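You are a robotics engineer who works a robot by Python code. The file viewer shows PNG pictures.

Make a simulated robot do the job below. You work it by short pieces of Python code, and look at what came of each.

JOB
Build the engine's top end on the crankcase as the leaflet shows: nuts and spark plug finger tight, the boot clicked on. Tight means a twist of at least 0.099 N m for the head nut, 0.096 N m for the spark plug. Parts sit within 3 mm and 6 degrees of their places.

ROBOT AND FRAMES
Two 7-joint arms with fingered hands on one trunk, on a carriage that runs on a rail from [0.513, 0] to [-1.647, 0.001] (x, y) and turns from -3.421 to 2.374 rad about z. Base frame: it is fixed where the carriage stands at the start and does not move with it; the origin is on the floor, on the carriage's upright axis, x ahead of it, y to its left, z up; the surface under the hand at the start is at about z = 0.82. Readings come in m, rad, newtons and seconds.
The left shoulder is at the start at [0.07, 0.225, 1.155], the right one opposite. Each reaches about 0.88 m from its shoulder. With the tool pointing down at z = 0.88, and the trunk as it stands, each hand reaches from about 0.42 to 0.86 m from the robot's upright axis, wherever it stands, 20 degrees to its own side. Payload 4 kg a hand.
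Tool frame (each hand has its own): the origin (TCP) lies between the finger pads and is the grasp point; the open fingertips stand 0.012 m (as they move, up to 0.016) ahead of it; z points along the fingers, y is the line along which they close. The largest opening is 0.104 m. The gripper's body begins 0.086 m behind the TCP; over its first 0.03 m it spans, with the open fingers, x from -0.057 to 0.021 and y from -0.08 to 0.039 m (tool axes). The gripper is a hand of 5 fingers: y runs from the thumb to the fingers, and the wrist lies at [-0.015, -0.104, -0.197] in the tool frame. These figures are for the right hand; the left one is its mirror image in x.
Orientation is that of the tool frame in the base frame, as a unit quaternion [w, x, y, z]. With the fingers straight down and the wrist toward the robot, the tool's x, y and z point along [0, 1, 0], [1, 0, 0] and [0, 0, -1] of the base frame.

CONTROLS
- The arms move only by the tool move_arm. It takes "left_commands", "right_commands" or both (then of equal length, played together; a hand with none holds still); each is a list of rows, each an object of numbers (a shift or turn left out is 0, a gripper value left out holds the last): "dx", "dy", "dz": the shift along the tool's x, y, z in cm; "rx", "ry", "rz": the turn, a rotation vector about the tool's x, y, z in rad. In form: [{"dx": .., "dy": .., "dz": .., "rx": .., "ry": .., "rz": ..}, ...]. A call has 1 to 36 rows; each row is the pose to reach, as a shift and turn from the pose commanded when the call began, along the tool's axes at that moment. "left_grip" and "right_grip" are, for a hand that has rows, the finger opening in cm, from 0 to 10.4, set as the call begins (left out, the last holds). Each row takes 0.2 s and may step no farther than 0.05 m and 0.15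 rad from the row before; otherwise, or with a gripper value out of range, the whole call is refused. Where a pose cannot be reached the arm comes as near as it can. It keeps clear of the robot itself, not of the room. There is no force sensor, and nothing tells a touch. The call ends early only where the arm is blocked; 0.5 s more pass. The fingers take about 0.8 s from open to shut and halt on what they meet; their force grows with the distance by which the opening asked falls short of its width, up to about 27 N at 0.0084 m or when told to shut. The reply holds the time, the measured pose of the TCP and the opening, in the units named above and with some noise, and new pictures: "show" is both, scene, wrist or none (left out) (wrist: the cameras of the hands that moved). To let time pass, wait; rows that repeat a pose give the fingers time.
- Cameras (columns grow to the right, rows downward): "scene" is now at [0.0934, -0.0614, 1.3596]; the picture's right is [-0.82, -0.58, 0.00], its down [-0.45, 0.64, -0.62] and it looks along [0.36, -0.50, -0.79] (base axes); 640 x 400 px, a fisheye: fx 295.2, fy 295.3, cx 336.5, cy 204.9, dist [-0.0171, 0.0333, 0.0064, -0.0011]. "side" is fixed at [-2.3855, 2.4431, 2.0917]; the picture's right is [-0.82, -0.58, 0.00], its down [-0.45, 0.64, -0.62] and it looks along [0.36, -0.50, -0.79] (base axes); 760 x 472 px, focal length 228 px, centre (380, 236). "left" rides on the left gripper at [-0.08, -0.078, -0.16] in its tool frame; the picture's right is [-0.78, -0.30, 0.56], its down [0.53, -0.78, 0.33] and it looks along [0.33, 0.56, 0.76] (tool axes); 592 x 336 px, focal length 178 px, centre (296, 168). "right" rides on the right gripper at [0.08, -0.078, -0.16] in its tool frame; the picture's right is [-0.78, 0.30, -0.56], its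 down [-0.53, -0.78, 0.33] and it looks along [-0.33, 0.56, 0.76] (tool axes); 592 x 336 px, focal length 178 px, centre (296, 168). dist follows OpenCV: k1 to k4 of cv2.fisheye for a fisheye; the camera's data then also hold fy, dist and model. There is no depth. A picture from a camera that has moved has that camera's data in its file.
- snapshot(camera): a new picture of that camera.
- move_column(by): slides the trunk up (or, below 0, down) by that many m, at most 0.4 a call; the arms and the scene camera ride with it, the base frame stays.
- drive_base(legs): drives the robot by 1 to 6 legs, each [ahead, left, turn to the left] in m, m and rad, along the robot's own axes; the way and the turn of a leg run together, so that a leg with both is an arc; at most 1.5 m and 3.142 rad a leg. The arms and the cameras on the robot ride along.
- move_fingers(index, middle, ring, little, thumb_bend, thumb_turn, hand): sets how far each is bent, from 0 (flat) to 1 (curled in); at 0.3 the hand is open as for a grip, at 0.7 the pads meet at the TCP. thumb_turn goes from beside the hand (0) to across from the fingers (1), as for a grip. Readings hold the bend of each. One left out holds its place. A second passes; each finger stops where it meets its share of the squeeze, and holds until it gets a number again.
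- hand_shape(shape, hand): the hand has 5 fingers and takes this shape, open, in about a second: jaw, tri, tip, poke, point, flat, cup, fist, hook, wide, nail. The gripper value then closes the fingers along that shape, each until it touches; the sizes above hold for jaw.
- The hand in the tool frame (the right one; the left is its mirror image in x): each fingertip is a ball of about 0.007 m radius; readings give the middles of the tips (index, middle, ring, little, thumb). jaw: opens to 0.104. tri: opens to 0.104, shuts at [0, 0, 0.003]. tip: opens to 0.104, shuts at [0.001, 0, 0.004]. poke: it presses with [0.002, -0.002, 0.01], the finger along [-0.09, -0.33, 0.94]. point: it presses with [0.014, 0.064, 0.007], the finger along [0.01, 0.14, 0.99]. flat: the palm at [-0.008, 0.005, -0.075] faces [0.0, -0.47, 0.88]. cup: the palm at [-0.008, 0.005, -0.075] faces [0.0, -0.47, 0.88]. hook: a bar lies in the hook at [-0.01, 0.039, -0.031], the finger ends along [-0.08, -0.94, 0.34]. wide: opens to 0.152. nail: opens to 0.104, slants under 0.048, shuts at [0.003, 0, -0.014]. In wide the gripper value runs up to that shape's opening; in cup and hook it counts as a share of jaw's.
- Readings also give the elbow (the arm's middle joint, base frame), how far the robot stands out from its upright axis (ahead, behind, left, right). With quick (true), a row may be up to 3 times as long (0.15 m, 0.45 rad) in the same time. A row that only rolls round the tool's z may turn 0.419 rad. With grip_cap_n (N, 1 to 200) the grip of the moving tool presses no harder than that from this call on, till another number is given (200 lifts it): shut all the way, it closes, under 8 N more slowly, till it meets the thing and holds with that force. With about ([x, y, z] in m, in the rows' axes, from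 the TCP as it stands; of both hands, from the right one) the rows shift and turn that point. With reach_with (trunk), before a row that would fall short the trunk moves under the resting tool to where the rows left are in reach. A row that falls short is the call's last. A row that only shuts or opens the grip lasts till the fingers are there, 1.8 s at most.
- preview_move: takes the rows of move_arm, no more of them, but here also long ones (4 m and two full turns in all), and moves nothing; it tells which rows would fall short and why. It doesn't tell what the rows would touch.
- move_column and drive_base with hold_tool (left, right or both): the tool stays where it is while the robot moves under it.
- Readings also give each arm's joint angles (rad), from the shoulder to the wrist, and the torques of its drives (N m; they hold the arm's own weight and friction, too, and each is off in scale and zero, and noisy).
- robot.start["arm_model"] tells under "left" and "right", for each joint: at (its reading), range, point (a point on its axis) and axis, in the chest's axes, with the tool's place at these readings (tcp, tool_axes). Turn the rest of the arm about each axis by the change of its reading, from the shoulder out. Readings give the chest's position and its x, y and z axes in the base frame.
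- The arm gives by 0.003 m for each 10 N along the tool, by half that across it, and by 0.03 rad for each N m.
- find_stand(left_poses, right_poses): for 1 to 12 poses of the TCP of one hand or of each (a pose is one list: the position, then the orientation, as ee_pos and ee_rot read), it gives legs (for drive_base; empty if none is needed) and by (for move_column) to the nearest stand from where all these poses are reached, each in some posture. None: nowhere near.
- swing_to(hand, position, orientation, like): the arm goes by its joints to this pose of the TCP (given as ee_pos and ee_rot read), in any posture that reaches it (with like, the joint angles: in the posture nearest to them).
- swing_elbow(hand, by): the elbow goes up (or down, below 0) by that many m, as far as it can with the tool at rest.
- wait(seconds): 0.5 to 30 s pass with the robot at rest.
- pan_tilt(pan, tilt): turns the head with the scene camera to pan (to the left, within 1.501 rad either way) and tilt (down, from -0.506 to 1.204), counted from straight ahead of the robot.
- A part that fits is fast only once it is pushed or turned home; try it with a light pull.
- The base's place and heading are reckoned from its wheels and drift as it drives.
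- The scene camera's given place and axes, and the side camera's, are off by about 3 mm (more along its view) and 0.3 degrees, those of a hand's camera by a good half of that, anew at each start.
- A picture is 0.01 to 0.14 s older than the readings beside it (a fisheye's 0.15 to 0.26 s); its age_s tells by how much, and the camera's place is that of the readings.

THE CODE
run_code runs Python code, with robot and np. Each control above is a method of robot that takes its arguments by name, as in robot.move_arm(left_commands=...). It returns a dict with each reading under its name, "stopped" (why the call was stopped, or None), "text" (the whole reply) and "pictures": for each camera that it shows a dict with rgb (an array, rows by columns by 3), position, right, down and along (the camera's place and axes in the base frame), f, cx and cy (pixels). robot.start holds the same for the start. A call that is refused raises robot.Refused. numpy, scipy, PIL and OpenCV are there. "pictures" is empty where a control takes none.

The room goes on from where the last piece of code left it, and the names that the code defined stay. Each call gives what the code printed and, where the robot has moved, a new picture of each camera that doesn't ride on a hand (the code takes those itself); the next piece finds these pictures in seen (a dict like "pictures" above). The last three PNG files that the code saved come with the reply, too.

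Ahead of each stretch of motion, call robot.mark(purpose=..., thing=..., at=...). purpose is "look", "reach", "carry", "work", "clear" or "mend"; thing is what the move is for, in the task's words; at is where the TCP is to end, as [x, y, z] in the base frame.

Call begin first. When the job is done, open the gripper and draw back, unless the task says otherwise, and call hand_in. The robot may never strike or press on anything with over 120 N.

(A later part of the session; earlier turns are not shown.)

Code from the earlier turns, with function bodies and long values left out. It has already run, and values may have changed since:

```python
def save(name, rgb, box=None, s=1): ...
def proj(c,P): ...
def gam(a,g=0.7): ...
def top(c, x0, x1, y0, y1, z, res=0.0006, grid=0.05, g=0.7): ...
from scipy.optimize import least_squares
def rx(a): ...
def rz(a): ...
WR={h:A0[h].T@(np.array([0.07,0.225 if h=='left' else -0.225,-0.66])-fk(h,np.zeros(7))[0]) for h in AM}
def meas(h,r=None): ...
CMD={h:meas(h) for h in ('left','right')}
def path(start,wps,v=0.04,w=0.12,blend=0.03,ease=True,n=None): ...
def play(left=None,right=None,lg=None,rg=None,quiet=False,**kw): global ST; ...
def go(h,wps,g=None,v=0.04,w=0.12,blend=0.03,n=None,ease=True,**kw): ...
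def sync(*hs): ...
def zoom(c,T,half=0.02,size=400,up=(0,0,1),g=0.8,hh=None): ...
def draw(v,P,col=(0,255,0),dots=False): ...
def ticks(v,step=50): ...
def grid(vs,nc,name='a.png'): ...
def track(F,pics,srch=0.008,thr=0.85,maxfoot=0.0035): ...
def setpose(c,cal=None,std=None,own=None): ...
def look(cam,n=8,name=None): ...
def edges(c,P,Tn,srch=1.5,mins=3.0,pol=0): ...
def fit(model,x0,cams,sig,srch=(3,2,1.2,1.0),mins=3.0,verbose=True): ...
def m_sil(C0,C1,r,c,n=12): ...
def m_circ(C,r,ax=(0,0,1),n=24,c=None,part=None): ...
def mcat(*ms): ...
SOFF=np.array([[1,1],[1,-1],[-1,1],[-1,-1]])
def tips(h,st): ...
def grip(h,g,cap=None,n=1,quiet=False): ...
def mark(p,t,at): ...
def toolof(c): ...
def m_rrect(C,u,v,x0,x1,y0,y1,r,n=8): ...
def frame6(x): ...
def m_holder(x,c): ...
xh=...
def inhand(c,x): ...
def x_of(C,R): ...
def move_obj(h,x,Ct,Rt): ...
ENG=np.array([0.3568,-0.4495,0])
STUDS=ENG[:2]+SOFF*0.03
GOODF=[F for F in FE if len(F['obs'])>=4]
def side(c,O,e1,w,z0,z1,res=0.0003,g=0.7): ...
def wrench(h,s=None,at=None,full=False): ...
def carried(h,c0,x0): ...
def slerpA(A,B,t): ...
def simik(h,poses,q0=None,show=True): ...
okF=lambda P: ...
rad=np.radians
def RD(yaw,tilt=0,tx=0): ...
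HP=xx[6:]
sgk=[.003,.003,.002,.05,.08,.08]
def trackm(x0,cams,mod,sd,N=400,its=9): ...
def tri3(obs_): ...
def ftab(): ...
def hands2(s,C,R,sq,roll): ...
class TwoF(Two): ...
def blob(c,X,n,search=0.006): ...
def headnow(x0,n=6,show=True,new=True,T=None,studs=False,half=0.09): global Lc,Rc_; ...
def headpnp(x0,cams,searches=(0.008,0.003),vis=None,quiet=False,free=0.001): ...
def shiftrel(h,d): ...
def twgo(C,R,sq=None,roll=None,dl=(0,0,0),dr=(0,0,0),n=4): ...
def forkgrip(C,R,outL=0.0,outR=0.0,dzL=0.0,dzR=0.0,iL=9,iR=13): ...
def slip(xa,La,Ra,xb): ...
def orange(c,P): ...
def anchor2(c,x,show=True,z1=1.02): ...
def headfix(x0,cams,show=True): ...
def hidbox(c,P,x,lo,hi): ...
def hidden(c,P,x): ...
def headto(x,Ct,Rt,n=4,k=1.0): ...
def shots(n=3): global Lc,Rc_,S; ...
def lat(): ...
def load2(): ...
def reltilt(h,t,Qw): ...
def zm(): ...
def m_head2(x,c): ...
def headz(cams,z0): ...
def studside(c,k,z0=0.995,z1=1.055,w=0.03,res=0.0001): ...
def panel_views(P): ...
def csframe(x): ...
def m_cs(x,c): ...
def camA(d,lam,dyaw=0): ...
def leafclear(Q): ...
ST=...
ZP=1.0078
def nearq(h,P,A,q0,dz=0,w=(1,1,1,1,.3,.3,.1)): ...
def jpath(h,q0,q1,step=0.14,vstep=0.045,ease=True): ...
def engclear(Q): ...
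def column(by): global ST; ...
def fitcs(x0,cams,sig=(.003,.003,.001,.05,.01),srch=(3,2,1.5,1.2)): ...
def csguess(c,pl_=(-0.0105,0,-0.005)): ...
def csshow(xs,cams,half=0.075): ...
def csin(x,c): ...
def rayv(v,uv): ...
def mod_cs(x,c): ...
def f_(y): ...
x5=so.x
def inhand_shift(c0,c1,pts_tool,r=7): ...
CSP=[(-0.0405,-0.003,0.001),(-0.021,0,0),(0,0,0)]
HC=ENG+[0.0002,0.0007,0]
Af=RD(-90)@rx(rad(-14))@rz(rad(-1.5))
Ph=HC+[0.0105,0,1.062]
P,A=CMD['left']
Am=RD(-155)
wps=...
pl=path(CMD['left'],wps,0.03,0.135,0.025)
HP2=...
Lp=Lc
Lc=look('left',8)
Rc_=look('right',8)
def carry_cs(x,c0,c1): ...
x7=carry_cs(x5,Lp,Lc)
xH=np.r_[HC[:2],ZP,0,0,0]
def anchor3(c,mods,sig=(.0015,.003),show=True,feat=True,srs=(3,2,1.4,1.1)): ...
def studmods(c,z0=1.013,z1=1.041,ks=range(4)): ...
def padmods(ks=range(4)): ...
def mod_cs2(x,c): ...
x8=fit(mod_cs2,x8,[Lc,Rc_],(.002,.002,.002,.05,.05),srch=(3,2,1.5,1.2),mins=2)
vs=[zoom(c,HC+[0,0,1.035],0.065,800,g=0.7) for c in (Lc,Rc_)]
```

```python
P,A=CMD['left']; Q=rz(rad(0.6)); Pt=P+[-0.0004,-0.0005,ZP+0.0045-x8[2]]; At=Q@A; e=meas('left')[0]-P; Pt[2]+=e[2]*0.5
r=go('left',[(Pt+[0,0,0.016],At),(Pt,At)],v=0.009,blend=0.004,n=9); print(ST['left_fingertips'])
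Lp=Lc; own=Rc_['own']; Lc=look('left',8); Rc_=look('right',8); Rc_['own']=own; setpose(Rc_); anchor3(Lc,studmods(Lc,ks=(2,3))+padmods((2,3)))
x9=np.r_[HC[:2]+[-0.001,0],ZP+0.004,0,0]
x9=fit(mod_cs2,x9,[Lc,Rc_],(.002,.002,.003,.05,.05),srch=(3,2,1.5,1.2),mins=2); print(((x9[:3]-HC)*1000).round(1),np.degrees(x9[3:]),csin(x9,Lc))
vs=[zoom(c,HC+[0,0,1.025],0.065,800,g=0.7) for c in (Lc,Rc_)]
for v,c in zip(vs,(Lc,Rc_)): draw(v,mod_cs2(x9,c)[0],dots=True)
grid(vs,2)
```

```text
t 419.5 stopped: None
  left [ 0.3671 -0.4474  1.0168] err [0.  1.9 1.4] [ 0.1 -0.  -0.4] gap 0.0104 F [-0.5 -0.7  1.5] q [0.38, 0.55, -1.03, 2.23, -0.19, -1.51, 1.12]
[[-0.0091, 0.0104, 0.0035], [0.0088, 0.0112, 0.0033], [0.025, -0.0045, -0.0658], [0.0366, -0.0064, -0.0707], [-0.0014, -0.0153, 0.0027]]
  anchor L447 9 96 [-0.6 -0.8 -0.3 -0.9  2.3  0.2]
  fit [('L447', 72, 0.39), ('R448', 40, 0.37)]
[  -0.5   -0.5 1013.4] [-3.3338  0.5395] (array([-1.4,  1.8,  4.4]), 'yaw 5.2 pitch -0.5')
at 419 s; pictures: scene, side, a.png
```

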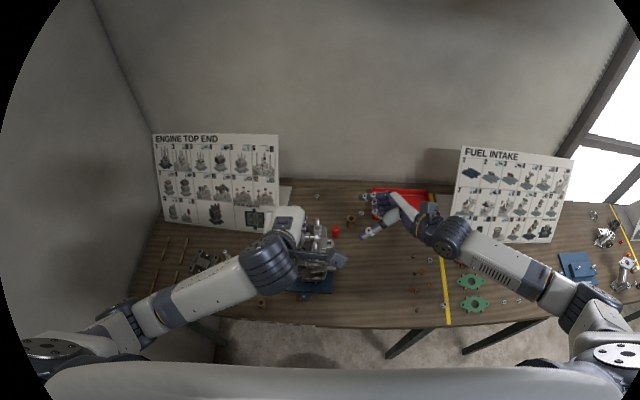

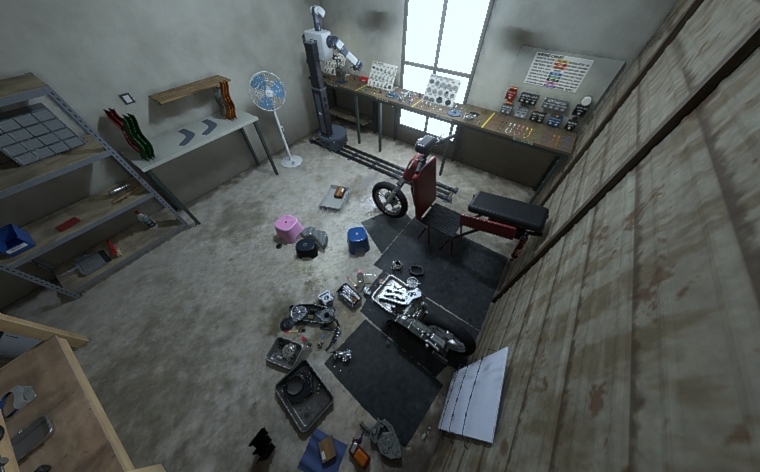

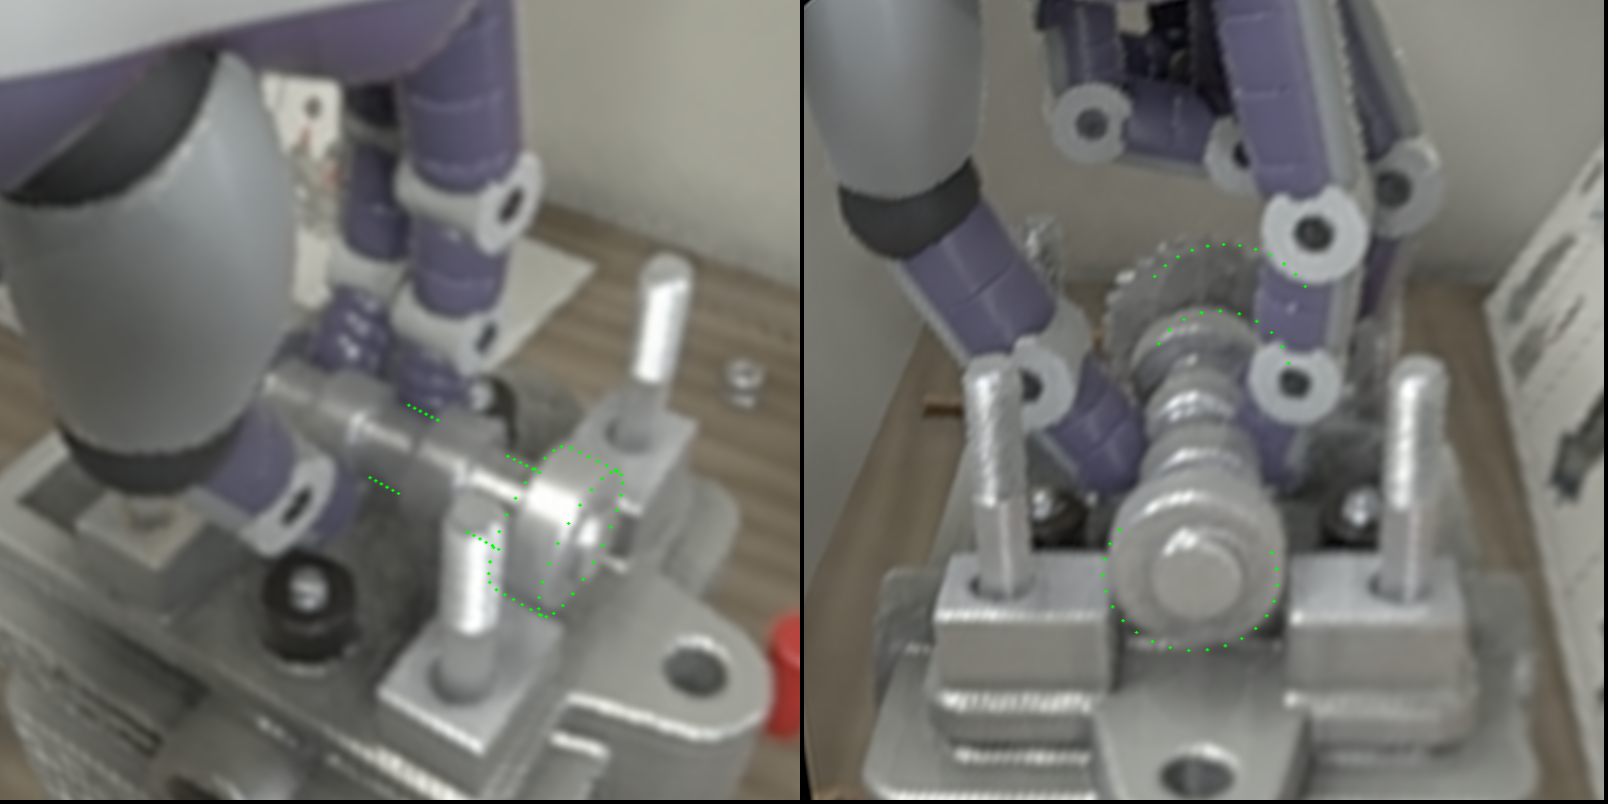

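```python
P,A=CMD['left']
r=play(left=[(P+[0,-0.0004,-0.002],A),(P+[0,-0.0008,-0.003],A)],quiet=True)
mark('clear','camshaft',P+[0,0,0.06]); P,A=CMD['left']
r=play(left=[(P,A),(P,A),(P+[-0.0005,0,0.004],A),(P+[-0.001,0,0.016],A),(P+[-0.001,0,0.034],A),(P+[0.002,0.002,0.052],A),(P+[0.008,0.004,0.062],A)],lg=2.4)
Lc=look('left',10); Rc_=look('right',10); Rc_['own']=own; setpose(Rc_); anchor3(Lc,studmods(Lc,ks=(0,2,3))+padmods((0,2,3)))
x9=np.r_[HC[:2]+[-0.001,0],ZP,0,0]
x9=fitcs(x9,[Lc,Rc_],sig=(.003,.002,.002,.03,.03)); print(((x9[:3]-HC)*1000).round(1),np.degrees(x9[3:]))
vs=[zoom(c,HC+[0.01,0,1.01],0.065,800,g=0.7) for c in (Lc,Rc_)]
for v,c in zip(vs,(Lc,Rc_)): draw(v,m_cs(np.r_[HC[:2],ZP,0,0],c)[0],dots=True)
grid(vs,2)
```

```text
t 422.6 stopped: None
  left [ 0.3771 -0.4475  1.0754] err [ 2.  -1.4  1. ] [-0.   0.1 -0.4] gap 0.0223 F [0.1 0.4 0.5] q [0.45, 0.54, -0.96, 2.35, -0.08, -1.66, 1.05]
  anchor L449 4 148 [ 0.   0.2 -0.9  0.2  0.6  1.6]
  fit [('L449', 190, 0.34), ('R450', 195, 0.37)]
[  -1.1    0.2 1007.5] [ 1.2168 -0.0618]
at 423 s; pictures: scene, side, a.png
```

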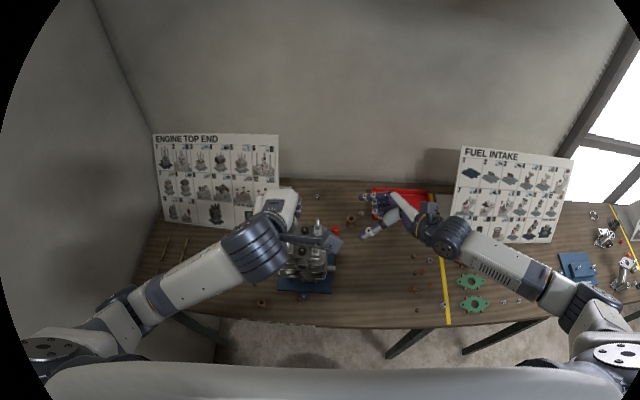

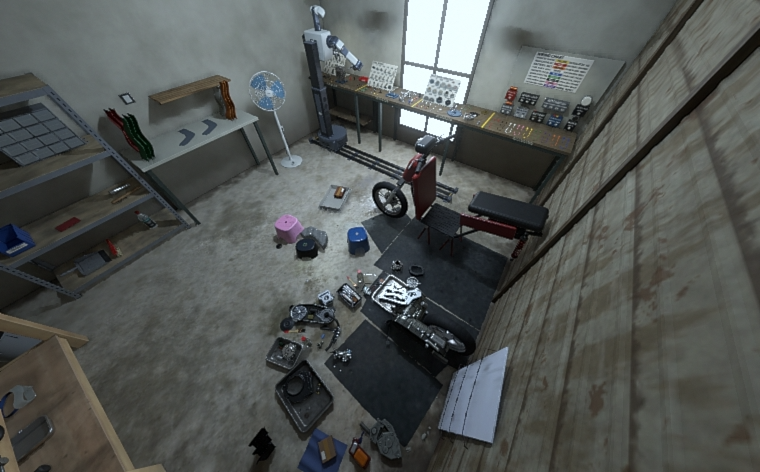

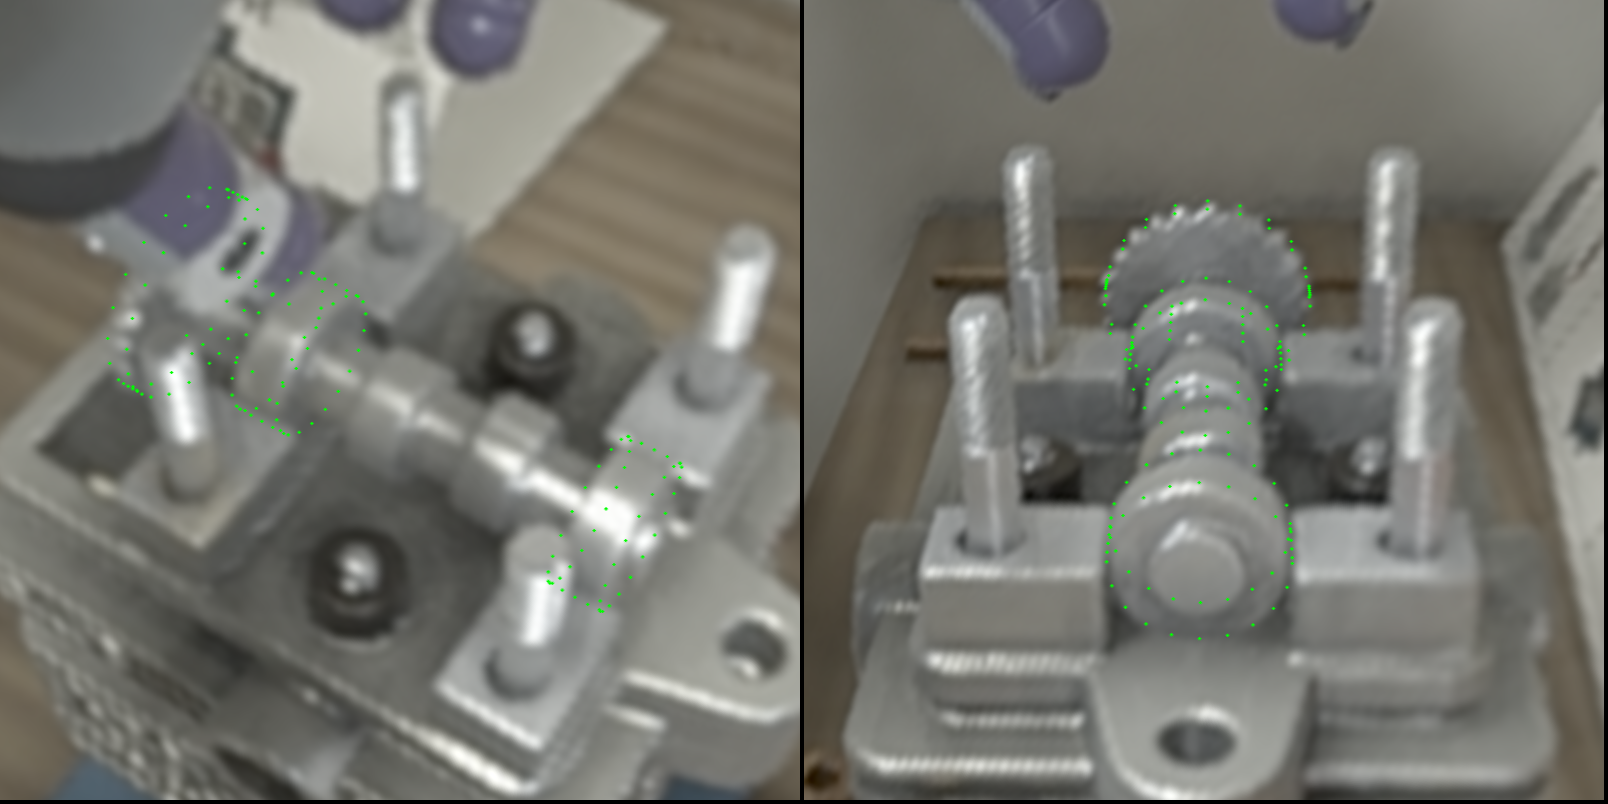

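```python
Ch,Rh=frame6(xh[:6]); Ag=RD(np.degrees(xh[3])-180); Pg=np.r_[Ch[:2],0.8345]
P,A=CMD['left']
wps=[(np.array([0.47,-0.44,1.075]),slerpA(A,Ag,0.3)),(np.array([0.64,-0.44,0.98]),slerpA(A,Ag,0.85)),(Pg+[0,0,0.06],Ag),(Pg+[0,0,0.036],Ag)]
pl=path(CMD['left'],wps,0.04,0.135,0.03); print(len(pl)); ol=simik('left',pl)
mark('reach','cam holder',Pg)
r=play(left=pl,lg=9.4)
Lc=look('left',10)
def fith(x0,cams,sd=(.002,.002,.001,.02,.01,.01),sig=None):
    mod=lambda x,c:m_holder(np.r_[x[:6],xh[6:]],c)
    return fit(mod,trackm(x0[:6],cams,mod,sd),cams,sgk if sig is None else sig,srch=(2,1.5,1),mins=2),mod
xk,modh=fith(xh,[Lc],sd=(.002,.002,.0003,.03,.002,.002),sig=(.003,.003,.0005,.05,.003,.003)); print(xk[:3],np.degrees(xk[3:]))
v=zoom(Lc,Ch,0.075,800,g=0.6); draw(v,modh(xk,Lc)[0],dots=True); grid([v],1)
```

```text
16
[[ 0.4429  0.6034 -0.941   2.3658 -0.0174 -1.5923  1.0182  0.6816 -0.1891  1.1204]
 [ 0.4378  0.8961 -0.8465  2.3924  0.2971 -1.2494  0.849   0.757  -0.1586  1.1792]
 [ 0.4689  1.1589 -0.8339  2.3218  0.6502 -0.8754  0.5468  0.8054 -0.1294  1.2491]
 [ 0.5491  1.2964 -0.9381  2.1543  1.1486 -0.6196 -0.0563  0.8222 -0.1154  1.2909]
 [ 0.5782  1.3082 -0.962   1.9477  1.6984 -0.6868 -0.8002  0.8234 -0.1156  1.2956]
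 [ 0.5868  1.248  -0.9341  1.7203  1.9262 -0.943  -1.2797  0.8171 -0.1274  1.2806]
 [ 0.6276  1.1394 -0.9504  1.4676  1.9469 -1.1996 -1.6205  0.8027 -0.1515  1.2563]
 [ 0.6573  0.9642 -1.0108  1.1494  1.8736 -1.3436 -1.9415  0.7716 -0.1865  1.2186]] [ 0.6524  0.9238 -1.0198  1.0791  1.8638 -1.3402 -1.9922  0.7632 -0.1924  1.2093]
t 426.3 stopped: None
  left [ 0.6712 -0.4396  0.8723] err [0.2 0.6 1.8] [ 0.2  0.3 -0.4] gap 0.0965 F [-0.1 -0.2 -0.3] q [0.65, 0.92, -1.01, 1.08, 1.86, -1.35, -2.0]
  fit [('L451', 76, 0.17)]
[ 0.6722 -0.4421  0.8402] [-14.454    0.0287   0.4601]
at 426 s; pictures: scene, side, a.png
```

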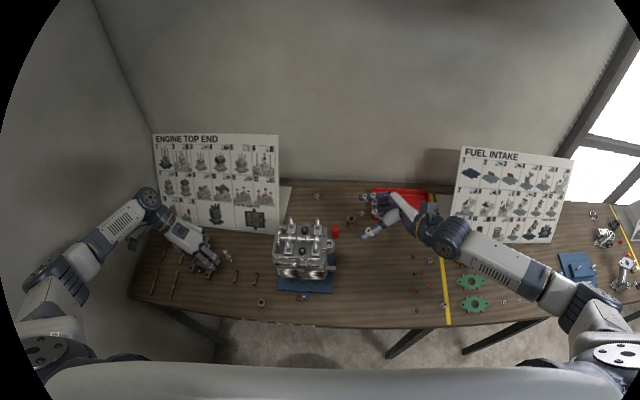

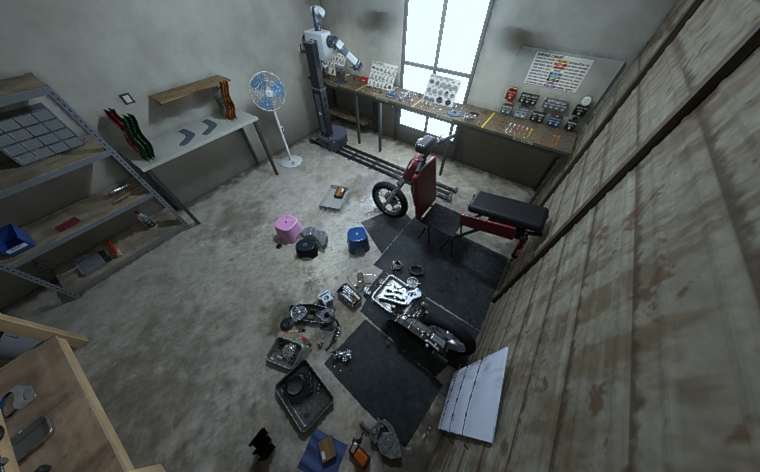

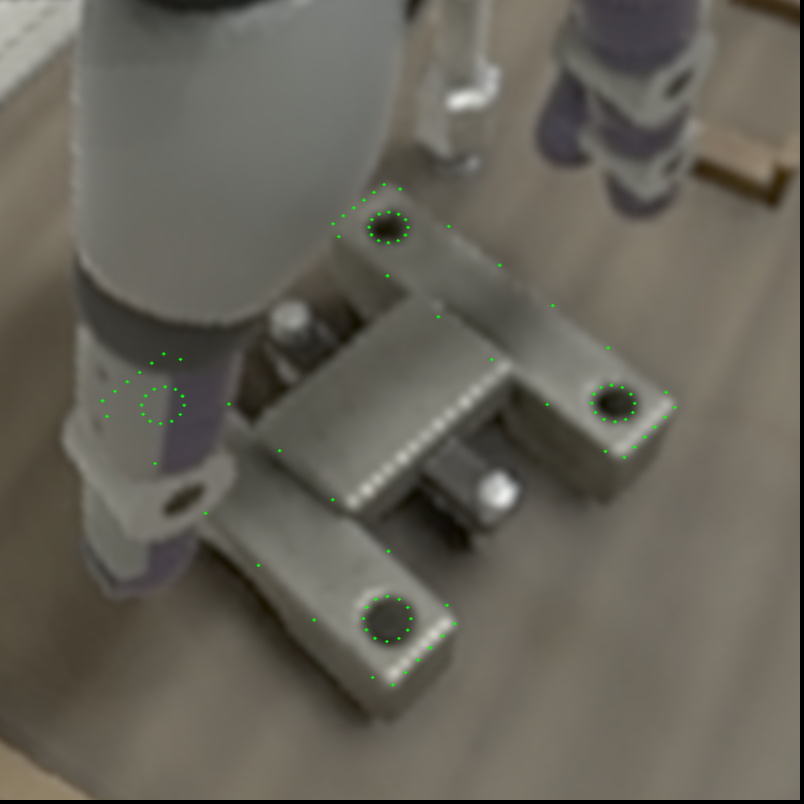

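```python
Ag=RD(-14.45-180); e=meas('left')[0]-CMD['left'][0]; Pg=np.array([0.6724,-0.4418,0.8345])-e*[0.5,0.5,0.8]
r=go('left',[(Pg,Ag)],v=0.012,n=5)
r=grip('left',7.2,cap=14,n=3); Lp=look('left',6)
mark('carry','cam holder',ENG+[0,0,1.04])
r=go('left',[(Pg+[0,0,0.022],Ag)],n=4); print(ST['left_fingertips'])
Lc=look('left',8); x0=carried('left',Lp,np.r_[0.6724,-0.4418,0.8416,xk[3],0,0])
xk2,modh=fith(x0,[Lc],sd=(.001,.001,.003,.02,.05,.05)); p,Rr=inhand(Lc,xk2); print(xk2[:3],np.degrees(xk2[3:]),'in hand',(p*1000).round(1))
vs=[zoom(Lp,Ch,0.07,700,g=0.6),zoom(Lc,xk2[:3],0.07,700,g=0.6)]; draw(vs[1],modh(xk2,Lc)[0],dots=True); grid(vs,2)
```

```text
t 427.8 stopped: None
  left [ 0.6744 -0.4421  0.8346] err [ 2.1 -0.   1.5] [ 0.   0.2 -0.1] gap 0.0965 F [-0.3 -0.2 -1.2] q [0.64, 0.83, -1.01, 0.91, 1.84, -1.34, -2.09]
t 429.6 stopped: None
  left [ 0.6731 -0.4423  0.8337] err [ 0.8 -0.2  0.6] [ 0.   0.2 -0.1] gap 0.0733 F [-0.2  0.1  1.4] q [0.64, 0.83, -1.01, 0.91, 1.84, -1.34, -2.09]
   tips [[-0.0075, 0.0453, 0.0037], [0.0084, 0.043, 0.0039], [0.0249, -0.0058, -0.0632], [0.0366, -0.0068, -0.0687], [0.0003, -0.0424, 0.0032]]
t 431.0 stopped: None
  left [ 0.6726 -0.4426  0.8563] err [ 0.3 -0.5  1.2] [0.  0.  0.1] gap 0.0768 F [-0.2 -0.1  1.1] q [0.66, 0.89, -1.03, 1.0, 1.87, -1.34, -2.04]
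[[-0.0081, 0.0475, 0.0041], [0.0089, 0.0443, 0.0037], [0.0247, -0.0073, -0.057], [0.0363, -0.0084, -0.0629], [-0.0001, -0.0451, 0.0032]]
  fit [('L453', 59, 0.24)]
[ 0.6724 -0.4426  0.8515] [-13.6761  -1.0256   6.6959] in hand [-1.8  1.1  4.3]
at 431 s; pictures: scene, side, a.png
```

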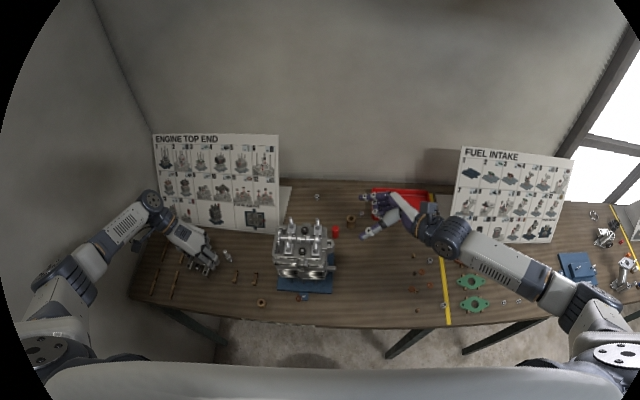

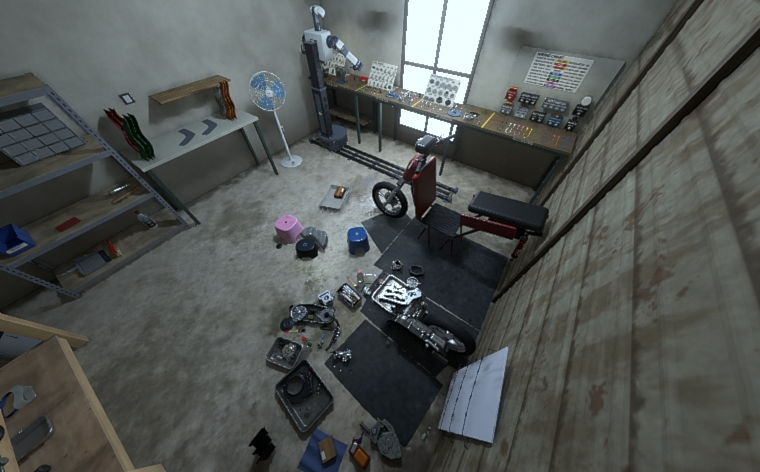

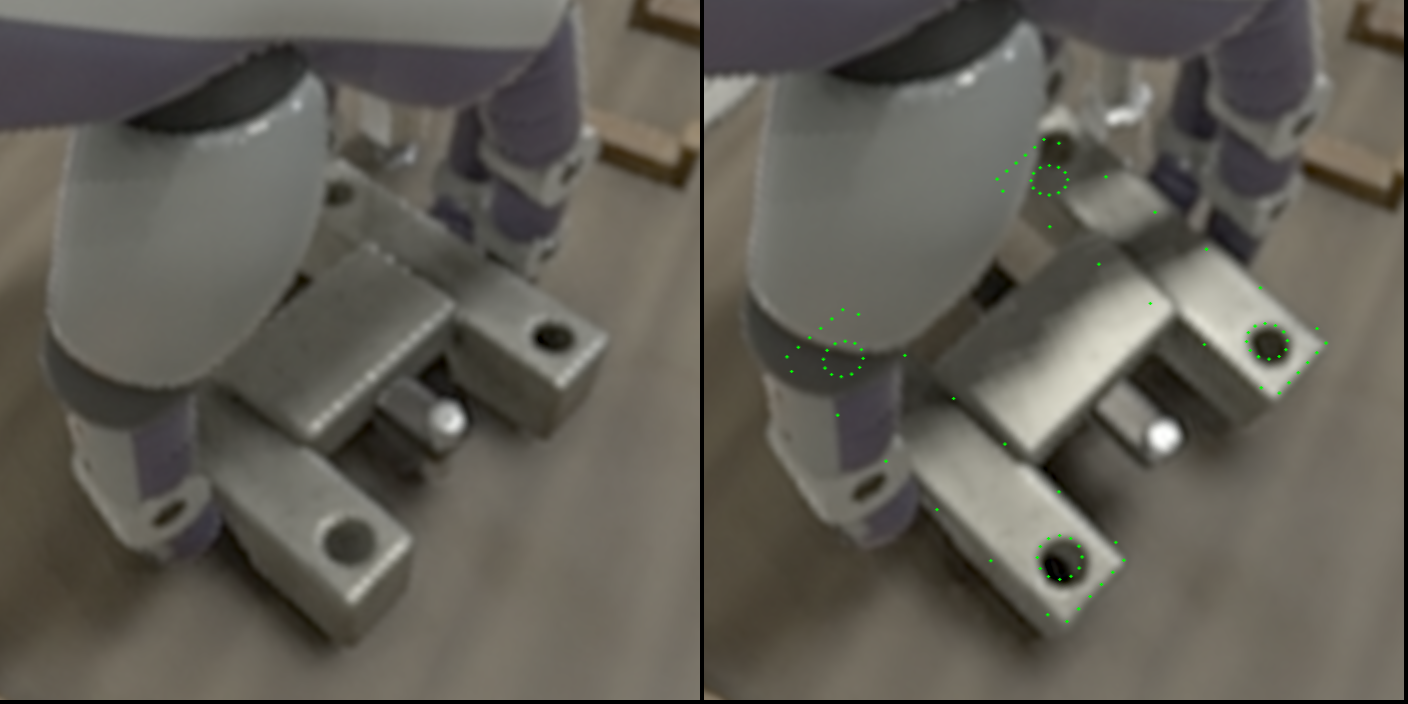

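```python
S=look('scene',8); v=vs[1]
ob=[((359,563),[0.03,0.03,0]),((566,347),[-0.03,0.03,0]),((352,148),[-0.03,-0.03,0]),((421,565),[0.021,0.039,0]),((622,346),[-0.039,0.039,0]),((567,402),[-0.021,0.039,0]),((353,626),[0.039,0.039,0])]
def f_(y):
    C,R=frame6(y); return np.concatenate([proj(v,C+R@p)-uv for uv,p in ob])
so=least_squares(f_,xk2); xk3=so.x; print(xk3[:3],np.degrees(xk3[3:]),so.fun.round(0))
xk3=fit(modh,xk3,[Lc],sgk,srch=(1.5,1),mins=2); print(xk3[:3],np.degrees(xk3[3:])); C,R=frame6(xk3)
print('bottom corners z',[(C+R@[i*0.039,j*0.039,-0.0206])[2].round(4) for i,j in SOFF]); print('tips in holder frame',((tips('left',ST)[[0,1,4]]-C)@R*1000).round(1))
print('after closing',((tips('left',Lp['st'])[[0,1,4]]-[0.6724,-0.4418,0.8416])@rz(xk[3])*1000).round(1), ST['left_joint torques'],Lp['st']['left_joint torques'])
vs2=[zoom(Lc,C,0.07,700,g=0.6),zoom(S,C,0.1,700,g=0.6)]
for v_,c in zip(vs2,(Lc,S)): draw(v_,modh(xk3,c)[0],dots=True)
grid(vs2,2)
```

```text
[ 0.6707 -0.4426  0.8507] [-14.109  -13.0532  19.3576] [-3. -2. -3. -2. -0. -0.  0. -4.  3. -1. -1.  6.  3.  3.]
  fit [('L453', 70, 0.23)]
[ 0.6702 -0.443   0.8503] [-13.3407 -15.6113  16.6163]
bottom corners z [np.float64(0.8104), np.float64(0.8356), np.float64(0.827), np.float64(0.8522)]
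tips in holder frame [[-44.8  10.4  -4.7]
 [-41.4  -6.   -9.2]
 [ 45.6  -2.4  12.8]]
after closing [[-44.5   7.3 -11.5]
 [-42.2  -8.6 -11.7]
 [ 43.2  -0.7 -11.2]] [12.25, 9.44, 6.86, 2.22, 0.83, -0.13, -0.04] [12.6, 9.1, 6.3, 1.94, 0.81, -0.28, -0.03]
at 431 s; pictures: a.png
```

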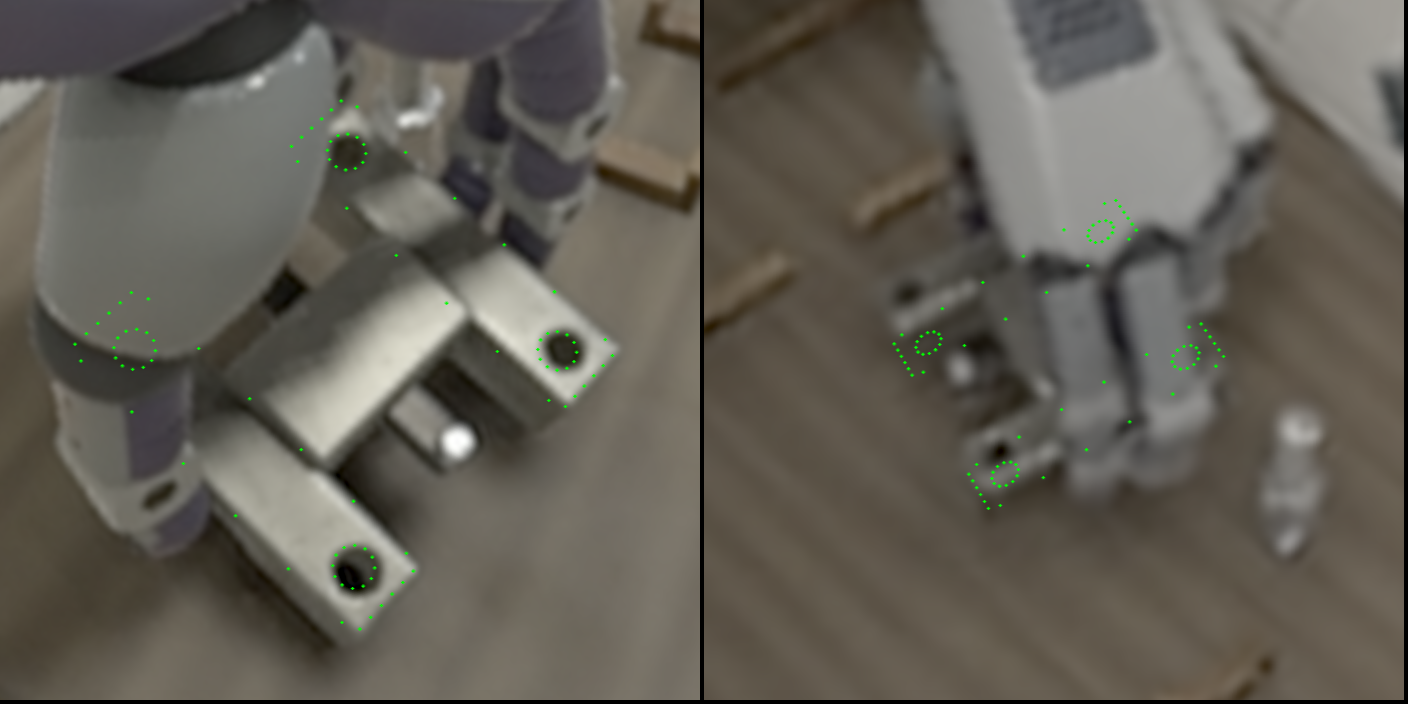

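```python
import inspect, linecache
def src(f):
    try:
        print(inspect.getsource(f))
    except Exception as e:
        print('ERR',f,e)
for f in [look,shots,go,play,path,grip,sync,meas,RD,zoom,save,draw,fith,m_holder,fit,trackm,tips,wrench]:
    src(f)
```

```text
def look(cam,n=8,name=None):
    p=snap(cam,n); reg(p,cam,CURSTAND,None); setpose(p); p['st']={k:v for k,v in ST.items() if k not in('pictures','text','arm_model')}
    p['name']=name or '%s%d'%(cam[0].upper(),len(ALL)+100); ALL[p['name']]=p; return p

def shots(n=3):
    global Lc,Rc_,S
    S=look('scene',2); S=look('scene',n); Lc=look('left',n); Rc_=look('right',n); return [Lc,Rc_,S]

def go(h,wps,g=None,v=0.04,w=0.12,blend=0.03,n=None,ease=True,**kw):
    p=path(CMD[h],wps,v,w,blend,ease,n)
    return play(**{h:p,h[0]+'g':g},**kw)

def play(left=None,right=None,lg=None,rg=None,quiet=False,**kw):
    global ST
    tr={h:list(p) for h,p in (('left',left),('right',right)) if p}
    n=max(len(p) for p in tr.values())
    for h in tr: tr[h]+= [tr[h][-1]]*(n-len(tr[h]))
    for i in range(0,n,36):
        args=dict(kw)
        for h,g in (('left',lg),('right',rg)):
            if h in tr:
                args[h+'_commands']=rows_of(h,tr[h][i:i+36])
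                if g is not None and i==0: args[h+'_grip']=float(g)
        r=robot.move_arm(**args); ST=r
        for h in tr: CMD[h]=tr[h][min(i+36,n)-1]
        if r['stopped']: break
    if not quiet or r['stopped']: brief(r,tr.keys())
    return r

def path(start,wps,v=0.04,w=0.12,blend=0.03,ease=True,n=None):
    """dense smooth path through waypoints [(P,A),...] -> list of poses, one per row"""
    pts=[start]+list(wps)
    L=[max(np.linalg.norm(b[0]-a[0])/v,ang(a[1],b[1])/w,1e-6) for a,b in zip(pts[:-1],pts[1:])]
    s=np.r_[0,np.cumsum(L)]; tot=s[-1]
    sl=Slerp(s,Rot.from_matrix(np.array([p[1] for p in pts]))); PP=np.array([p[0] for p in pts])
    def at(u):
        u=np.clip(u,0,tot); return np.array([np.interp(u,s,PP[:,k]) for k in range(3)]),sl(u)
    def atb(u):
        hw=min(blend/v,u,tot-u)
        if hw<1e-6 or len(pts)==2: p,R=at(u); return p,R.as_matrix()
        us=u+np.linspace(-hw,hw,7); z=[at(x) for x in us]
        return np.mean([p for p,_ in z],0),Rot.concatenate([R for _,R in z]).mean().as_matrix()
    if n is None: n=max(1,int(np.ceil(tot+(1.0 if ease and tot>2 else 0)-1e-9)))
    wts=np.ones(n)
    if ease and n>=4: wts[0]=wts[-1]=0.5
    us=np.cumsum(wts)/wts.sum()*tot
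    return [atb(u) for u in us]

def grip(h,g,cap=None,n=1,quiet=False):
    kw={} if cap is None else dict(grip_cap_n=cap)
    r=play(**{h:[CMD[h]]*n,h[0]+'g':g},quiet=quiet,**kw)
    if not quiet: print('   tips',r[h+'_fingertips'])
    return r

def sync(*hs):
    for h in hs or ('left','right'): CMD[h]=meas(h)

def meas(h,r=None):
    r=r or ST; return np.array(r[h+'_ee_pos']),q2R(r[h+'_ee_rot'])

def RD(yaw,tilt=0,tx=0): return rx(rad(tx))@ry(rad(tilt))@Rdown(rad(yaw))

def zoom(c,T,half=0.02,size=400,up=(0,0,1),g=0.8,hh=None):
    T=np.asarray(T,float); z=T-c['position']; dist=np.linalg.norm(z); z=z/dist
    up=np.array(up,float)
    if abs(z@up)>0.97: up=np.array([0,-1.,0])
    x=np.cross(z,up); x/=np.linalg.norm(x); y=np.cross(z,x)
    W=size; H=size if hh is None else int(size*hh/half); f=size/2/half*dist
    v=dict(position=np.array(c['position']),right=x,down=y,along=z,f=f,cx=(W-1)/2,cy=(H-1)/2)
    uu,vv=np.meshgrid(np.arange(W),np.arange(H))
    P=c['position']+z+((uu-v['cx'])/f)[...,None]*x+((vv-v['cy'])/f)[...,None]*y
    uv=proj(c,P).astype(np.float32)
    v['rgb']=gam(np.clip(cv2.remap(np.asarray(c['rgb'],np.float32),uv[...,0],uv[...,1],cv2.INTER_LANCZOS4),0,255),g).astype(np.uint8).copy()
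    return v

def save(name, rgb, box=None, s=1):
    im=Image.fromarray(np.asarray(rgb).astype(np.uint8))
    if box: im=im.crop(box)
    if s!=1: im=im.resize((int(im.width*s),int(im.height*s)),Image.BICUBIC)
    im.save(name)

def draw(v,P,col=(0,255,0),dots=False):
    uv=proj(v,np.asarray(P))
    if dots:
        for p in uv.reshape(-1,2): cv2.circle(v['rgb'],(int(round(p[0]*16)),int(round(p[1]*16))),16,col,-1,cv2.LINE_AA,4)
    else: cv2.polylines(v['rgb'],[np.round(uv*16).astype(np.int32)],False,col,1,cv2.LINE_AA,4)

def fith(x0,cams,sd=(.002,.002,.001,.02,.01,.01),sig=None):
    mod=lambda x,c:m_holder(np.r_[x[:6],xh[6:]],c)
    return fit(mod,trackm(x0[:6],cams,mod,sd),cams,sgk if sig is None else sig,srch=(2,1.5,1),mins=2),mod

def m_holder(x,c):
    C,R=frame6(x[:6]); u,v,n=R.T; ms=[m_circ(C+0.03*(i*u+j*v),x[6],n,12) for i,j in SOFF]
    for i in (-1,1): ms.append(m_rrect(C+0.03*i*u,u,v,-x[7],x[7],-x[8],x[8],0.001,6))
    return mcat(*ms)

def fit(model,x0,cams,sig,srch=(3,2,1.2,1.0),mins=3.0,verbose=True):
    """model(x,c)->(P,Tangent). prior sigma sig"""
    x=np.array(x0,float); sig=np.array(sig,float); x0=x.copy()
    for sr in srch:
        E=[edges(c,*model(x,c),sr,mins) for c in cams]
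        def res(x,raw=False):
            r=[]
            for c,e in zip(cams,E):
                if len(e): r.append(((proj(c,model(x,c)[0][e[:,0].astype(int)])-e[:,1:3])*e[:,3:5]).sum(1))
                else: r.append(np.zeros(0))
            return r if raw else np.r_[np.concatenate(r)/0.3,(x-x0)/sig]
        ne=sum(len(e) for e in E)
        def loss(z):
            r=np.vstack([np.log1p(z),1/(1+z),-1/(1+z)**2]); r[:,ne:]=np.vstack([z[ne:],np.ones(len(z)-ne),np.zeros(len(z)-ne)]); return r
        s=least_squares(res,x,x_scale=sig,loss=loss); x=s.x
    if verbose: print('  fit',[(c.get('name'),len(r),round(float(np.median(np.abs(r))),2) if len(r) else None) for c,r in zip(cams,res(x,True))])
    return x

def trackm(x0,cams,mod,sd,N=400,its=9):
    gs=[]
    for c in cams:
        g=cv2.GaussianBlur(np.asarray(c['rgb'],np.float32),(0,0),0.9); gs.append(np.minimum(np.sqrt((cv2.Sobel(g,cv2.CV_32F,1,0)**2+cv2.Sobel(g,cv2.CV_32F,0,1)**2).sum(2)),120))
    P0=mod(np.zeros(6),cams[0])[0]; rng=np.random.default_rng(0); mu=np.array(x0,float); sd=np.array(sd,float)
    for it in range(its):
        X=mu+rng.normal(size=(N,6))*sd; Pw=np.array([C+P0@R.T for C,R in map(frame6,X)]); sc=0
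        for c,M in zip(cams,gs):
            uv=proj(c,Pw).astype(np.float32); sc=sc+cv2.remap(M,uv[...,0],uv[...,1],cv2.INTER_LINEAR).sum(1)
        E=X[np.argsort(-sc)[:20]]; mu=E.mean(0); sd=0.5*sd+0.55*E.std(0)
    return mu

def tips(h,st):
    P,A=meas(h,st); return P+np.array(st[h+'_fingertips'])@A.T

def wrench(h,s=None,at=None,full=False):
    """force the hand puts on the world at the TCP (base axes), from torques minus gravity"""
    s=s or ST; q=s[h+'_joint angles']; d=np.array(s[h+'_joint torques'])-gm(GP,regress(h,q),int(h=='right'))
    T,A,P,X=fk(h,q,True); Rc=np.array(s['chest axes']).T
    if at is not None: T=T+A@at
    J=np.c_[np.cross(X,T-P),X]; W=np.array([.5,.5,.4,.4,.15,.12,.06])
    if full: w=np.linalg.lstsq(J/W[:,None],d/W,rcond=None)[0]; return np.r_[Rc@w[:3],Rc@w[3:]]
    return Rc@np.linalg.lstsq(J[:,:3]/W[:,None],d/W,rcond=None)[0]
at 431 s; pictures: none, as the robot has not moved
```

```python
cs=shots(6)
P,A=meas('left'); print(P, ST['left_fingertips'], ST.keys())
T=np.array([0.6724,-0.4418,0.85])
v1=zoom(S,T,0.08,700); v2=zoom(Lc,T,0.08,700)
save('a.png',np.hstack([v1['rgb'],v2['rgb']]))
save('b.png',gam(S['rgb'],0.8),s=2)
save('c.png',gam(Lc['rgb'],0.8),s=2)
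print(xh, xk3)
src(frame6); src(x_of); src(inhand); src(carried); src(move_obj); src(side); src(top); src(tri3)
```

```text
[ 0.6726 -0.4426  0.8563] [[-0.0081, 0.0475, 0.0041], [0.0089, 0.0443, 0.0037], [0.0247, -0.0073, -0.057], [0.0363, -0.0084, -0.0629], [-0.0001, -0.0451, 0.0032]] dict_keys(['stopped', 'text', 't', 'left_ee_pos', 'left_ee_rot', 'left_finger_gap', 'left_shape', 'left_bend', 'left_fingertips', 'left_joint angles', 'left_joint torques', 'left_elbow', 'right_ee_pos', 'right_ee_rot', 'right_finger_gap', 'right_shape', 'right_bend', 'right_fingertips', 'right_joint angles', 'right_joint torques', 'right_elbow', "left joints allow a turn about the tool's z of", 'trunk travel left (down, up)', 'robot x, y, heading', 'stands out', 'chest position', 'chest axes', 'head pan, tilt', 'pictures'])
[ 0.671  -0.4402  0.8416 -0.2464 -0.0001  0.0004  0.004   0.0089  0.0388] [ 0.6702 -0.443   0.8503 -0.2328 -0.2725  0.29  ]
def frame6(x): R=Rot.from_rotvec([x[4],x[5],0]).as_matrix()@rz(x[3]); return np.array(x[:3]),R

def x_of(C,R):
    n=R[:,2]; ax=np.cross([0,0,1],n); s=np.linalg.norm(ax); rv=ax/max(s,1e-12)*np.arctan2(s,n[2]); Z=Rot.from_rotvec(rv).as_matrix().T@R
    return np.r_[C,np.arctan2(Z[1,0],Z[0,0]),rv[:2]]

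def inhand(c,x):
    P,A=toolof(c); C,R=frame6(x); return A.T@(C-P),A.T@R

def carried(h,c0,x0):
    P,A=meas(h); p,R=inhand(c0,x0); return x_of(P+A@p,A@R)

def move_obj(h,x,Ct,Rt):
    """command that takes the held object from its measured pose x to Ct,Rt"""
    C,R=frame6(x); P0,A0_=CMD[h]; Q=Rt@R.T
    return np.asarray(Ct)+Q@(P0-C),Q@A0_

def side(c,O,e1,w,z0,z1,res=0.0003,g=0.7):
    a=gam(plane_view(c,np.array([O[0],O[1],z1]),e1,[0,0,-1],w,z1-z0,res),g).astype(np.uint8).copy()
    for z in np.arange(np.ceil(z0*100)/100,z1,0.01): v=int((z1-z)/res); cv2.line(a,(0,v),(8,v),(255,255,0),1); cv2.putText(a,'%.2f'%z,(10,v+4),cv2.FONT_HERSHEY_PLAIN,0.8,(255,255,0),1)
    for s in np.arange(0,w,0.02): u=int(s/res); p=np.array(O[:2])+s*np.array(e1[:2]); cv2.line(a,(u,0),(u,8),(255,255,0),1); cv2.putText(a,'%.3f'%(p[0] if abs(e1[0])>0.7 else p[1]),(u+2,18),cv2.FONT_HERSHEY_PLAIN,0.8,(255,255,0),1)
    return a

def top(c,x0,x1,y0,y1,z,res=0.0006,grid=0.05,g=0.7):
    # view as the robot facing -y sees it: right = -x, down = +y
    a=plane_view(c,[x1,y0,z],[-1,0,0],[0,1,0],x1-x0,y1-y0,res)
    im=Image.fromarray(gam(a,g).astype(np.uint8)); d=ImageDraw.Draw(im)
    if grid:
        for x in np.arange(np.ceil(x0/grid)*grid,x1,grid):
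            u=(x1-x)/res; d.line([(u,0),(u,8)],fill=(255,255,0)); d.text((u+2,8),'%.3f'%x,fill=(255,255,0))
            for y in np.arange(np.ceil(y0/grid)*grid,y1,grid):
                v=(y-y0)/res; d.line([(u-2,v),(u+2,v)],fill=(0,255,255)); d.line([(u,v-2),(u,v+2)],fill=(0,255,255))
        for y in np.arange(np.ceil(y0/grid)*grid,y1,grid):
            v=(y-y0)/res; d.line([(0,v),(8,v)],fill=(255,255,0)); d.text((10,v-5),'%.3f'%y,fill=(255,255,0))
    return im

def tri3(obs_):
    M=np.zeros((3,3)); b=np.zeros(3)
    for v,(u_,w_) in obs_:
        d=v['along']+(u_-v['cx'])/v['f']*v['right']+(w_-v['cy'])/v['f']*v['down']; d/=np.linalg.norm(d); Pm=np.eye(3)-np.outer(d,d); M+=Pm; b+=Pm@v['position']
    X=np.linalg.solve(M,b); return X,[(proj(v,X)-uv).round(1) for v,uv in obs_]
at 431 s; pictures: a.png, b.png, c.png
```

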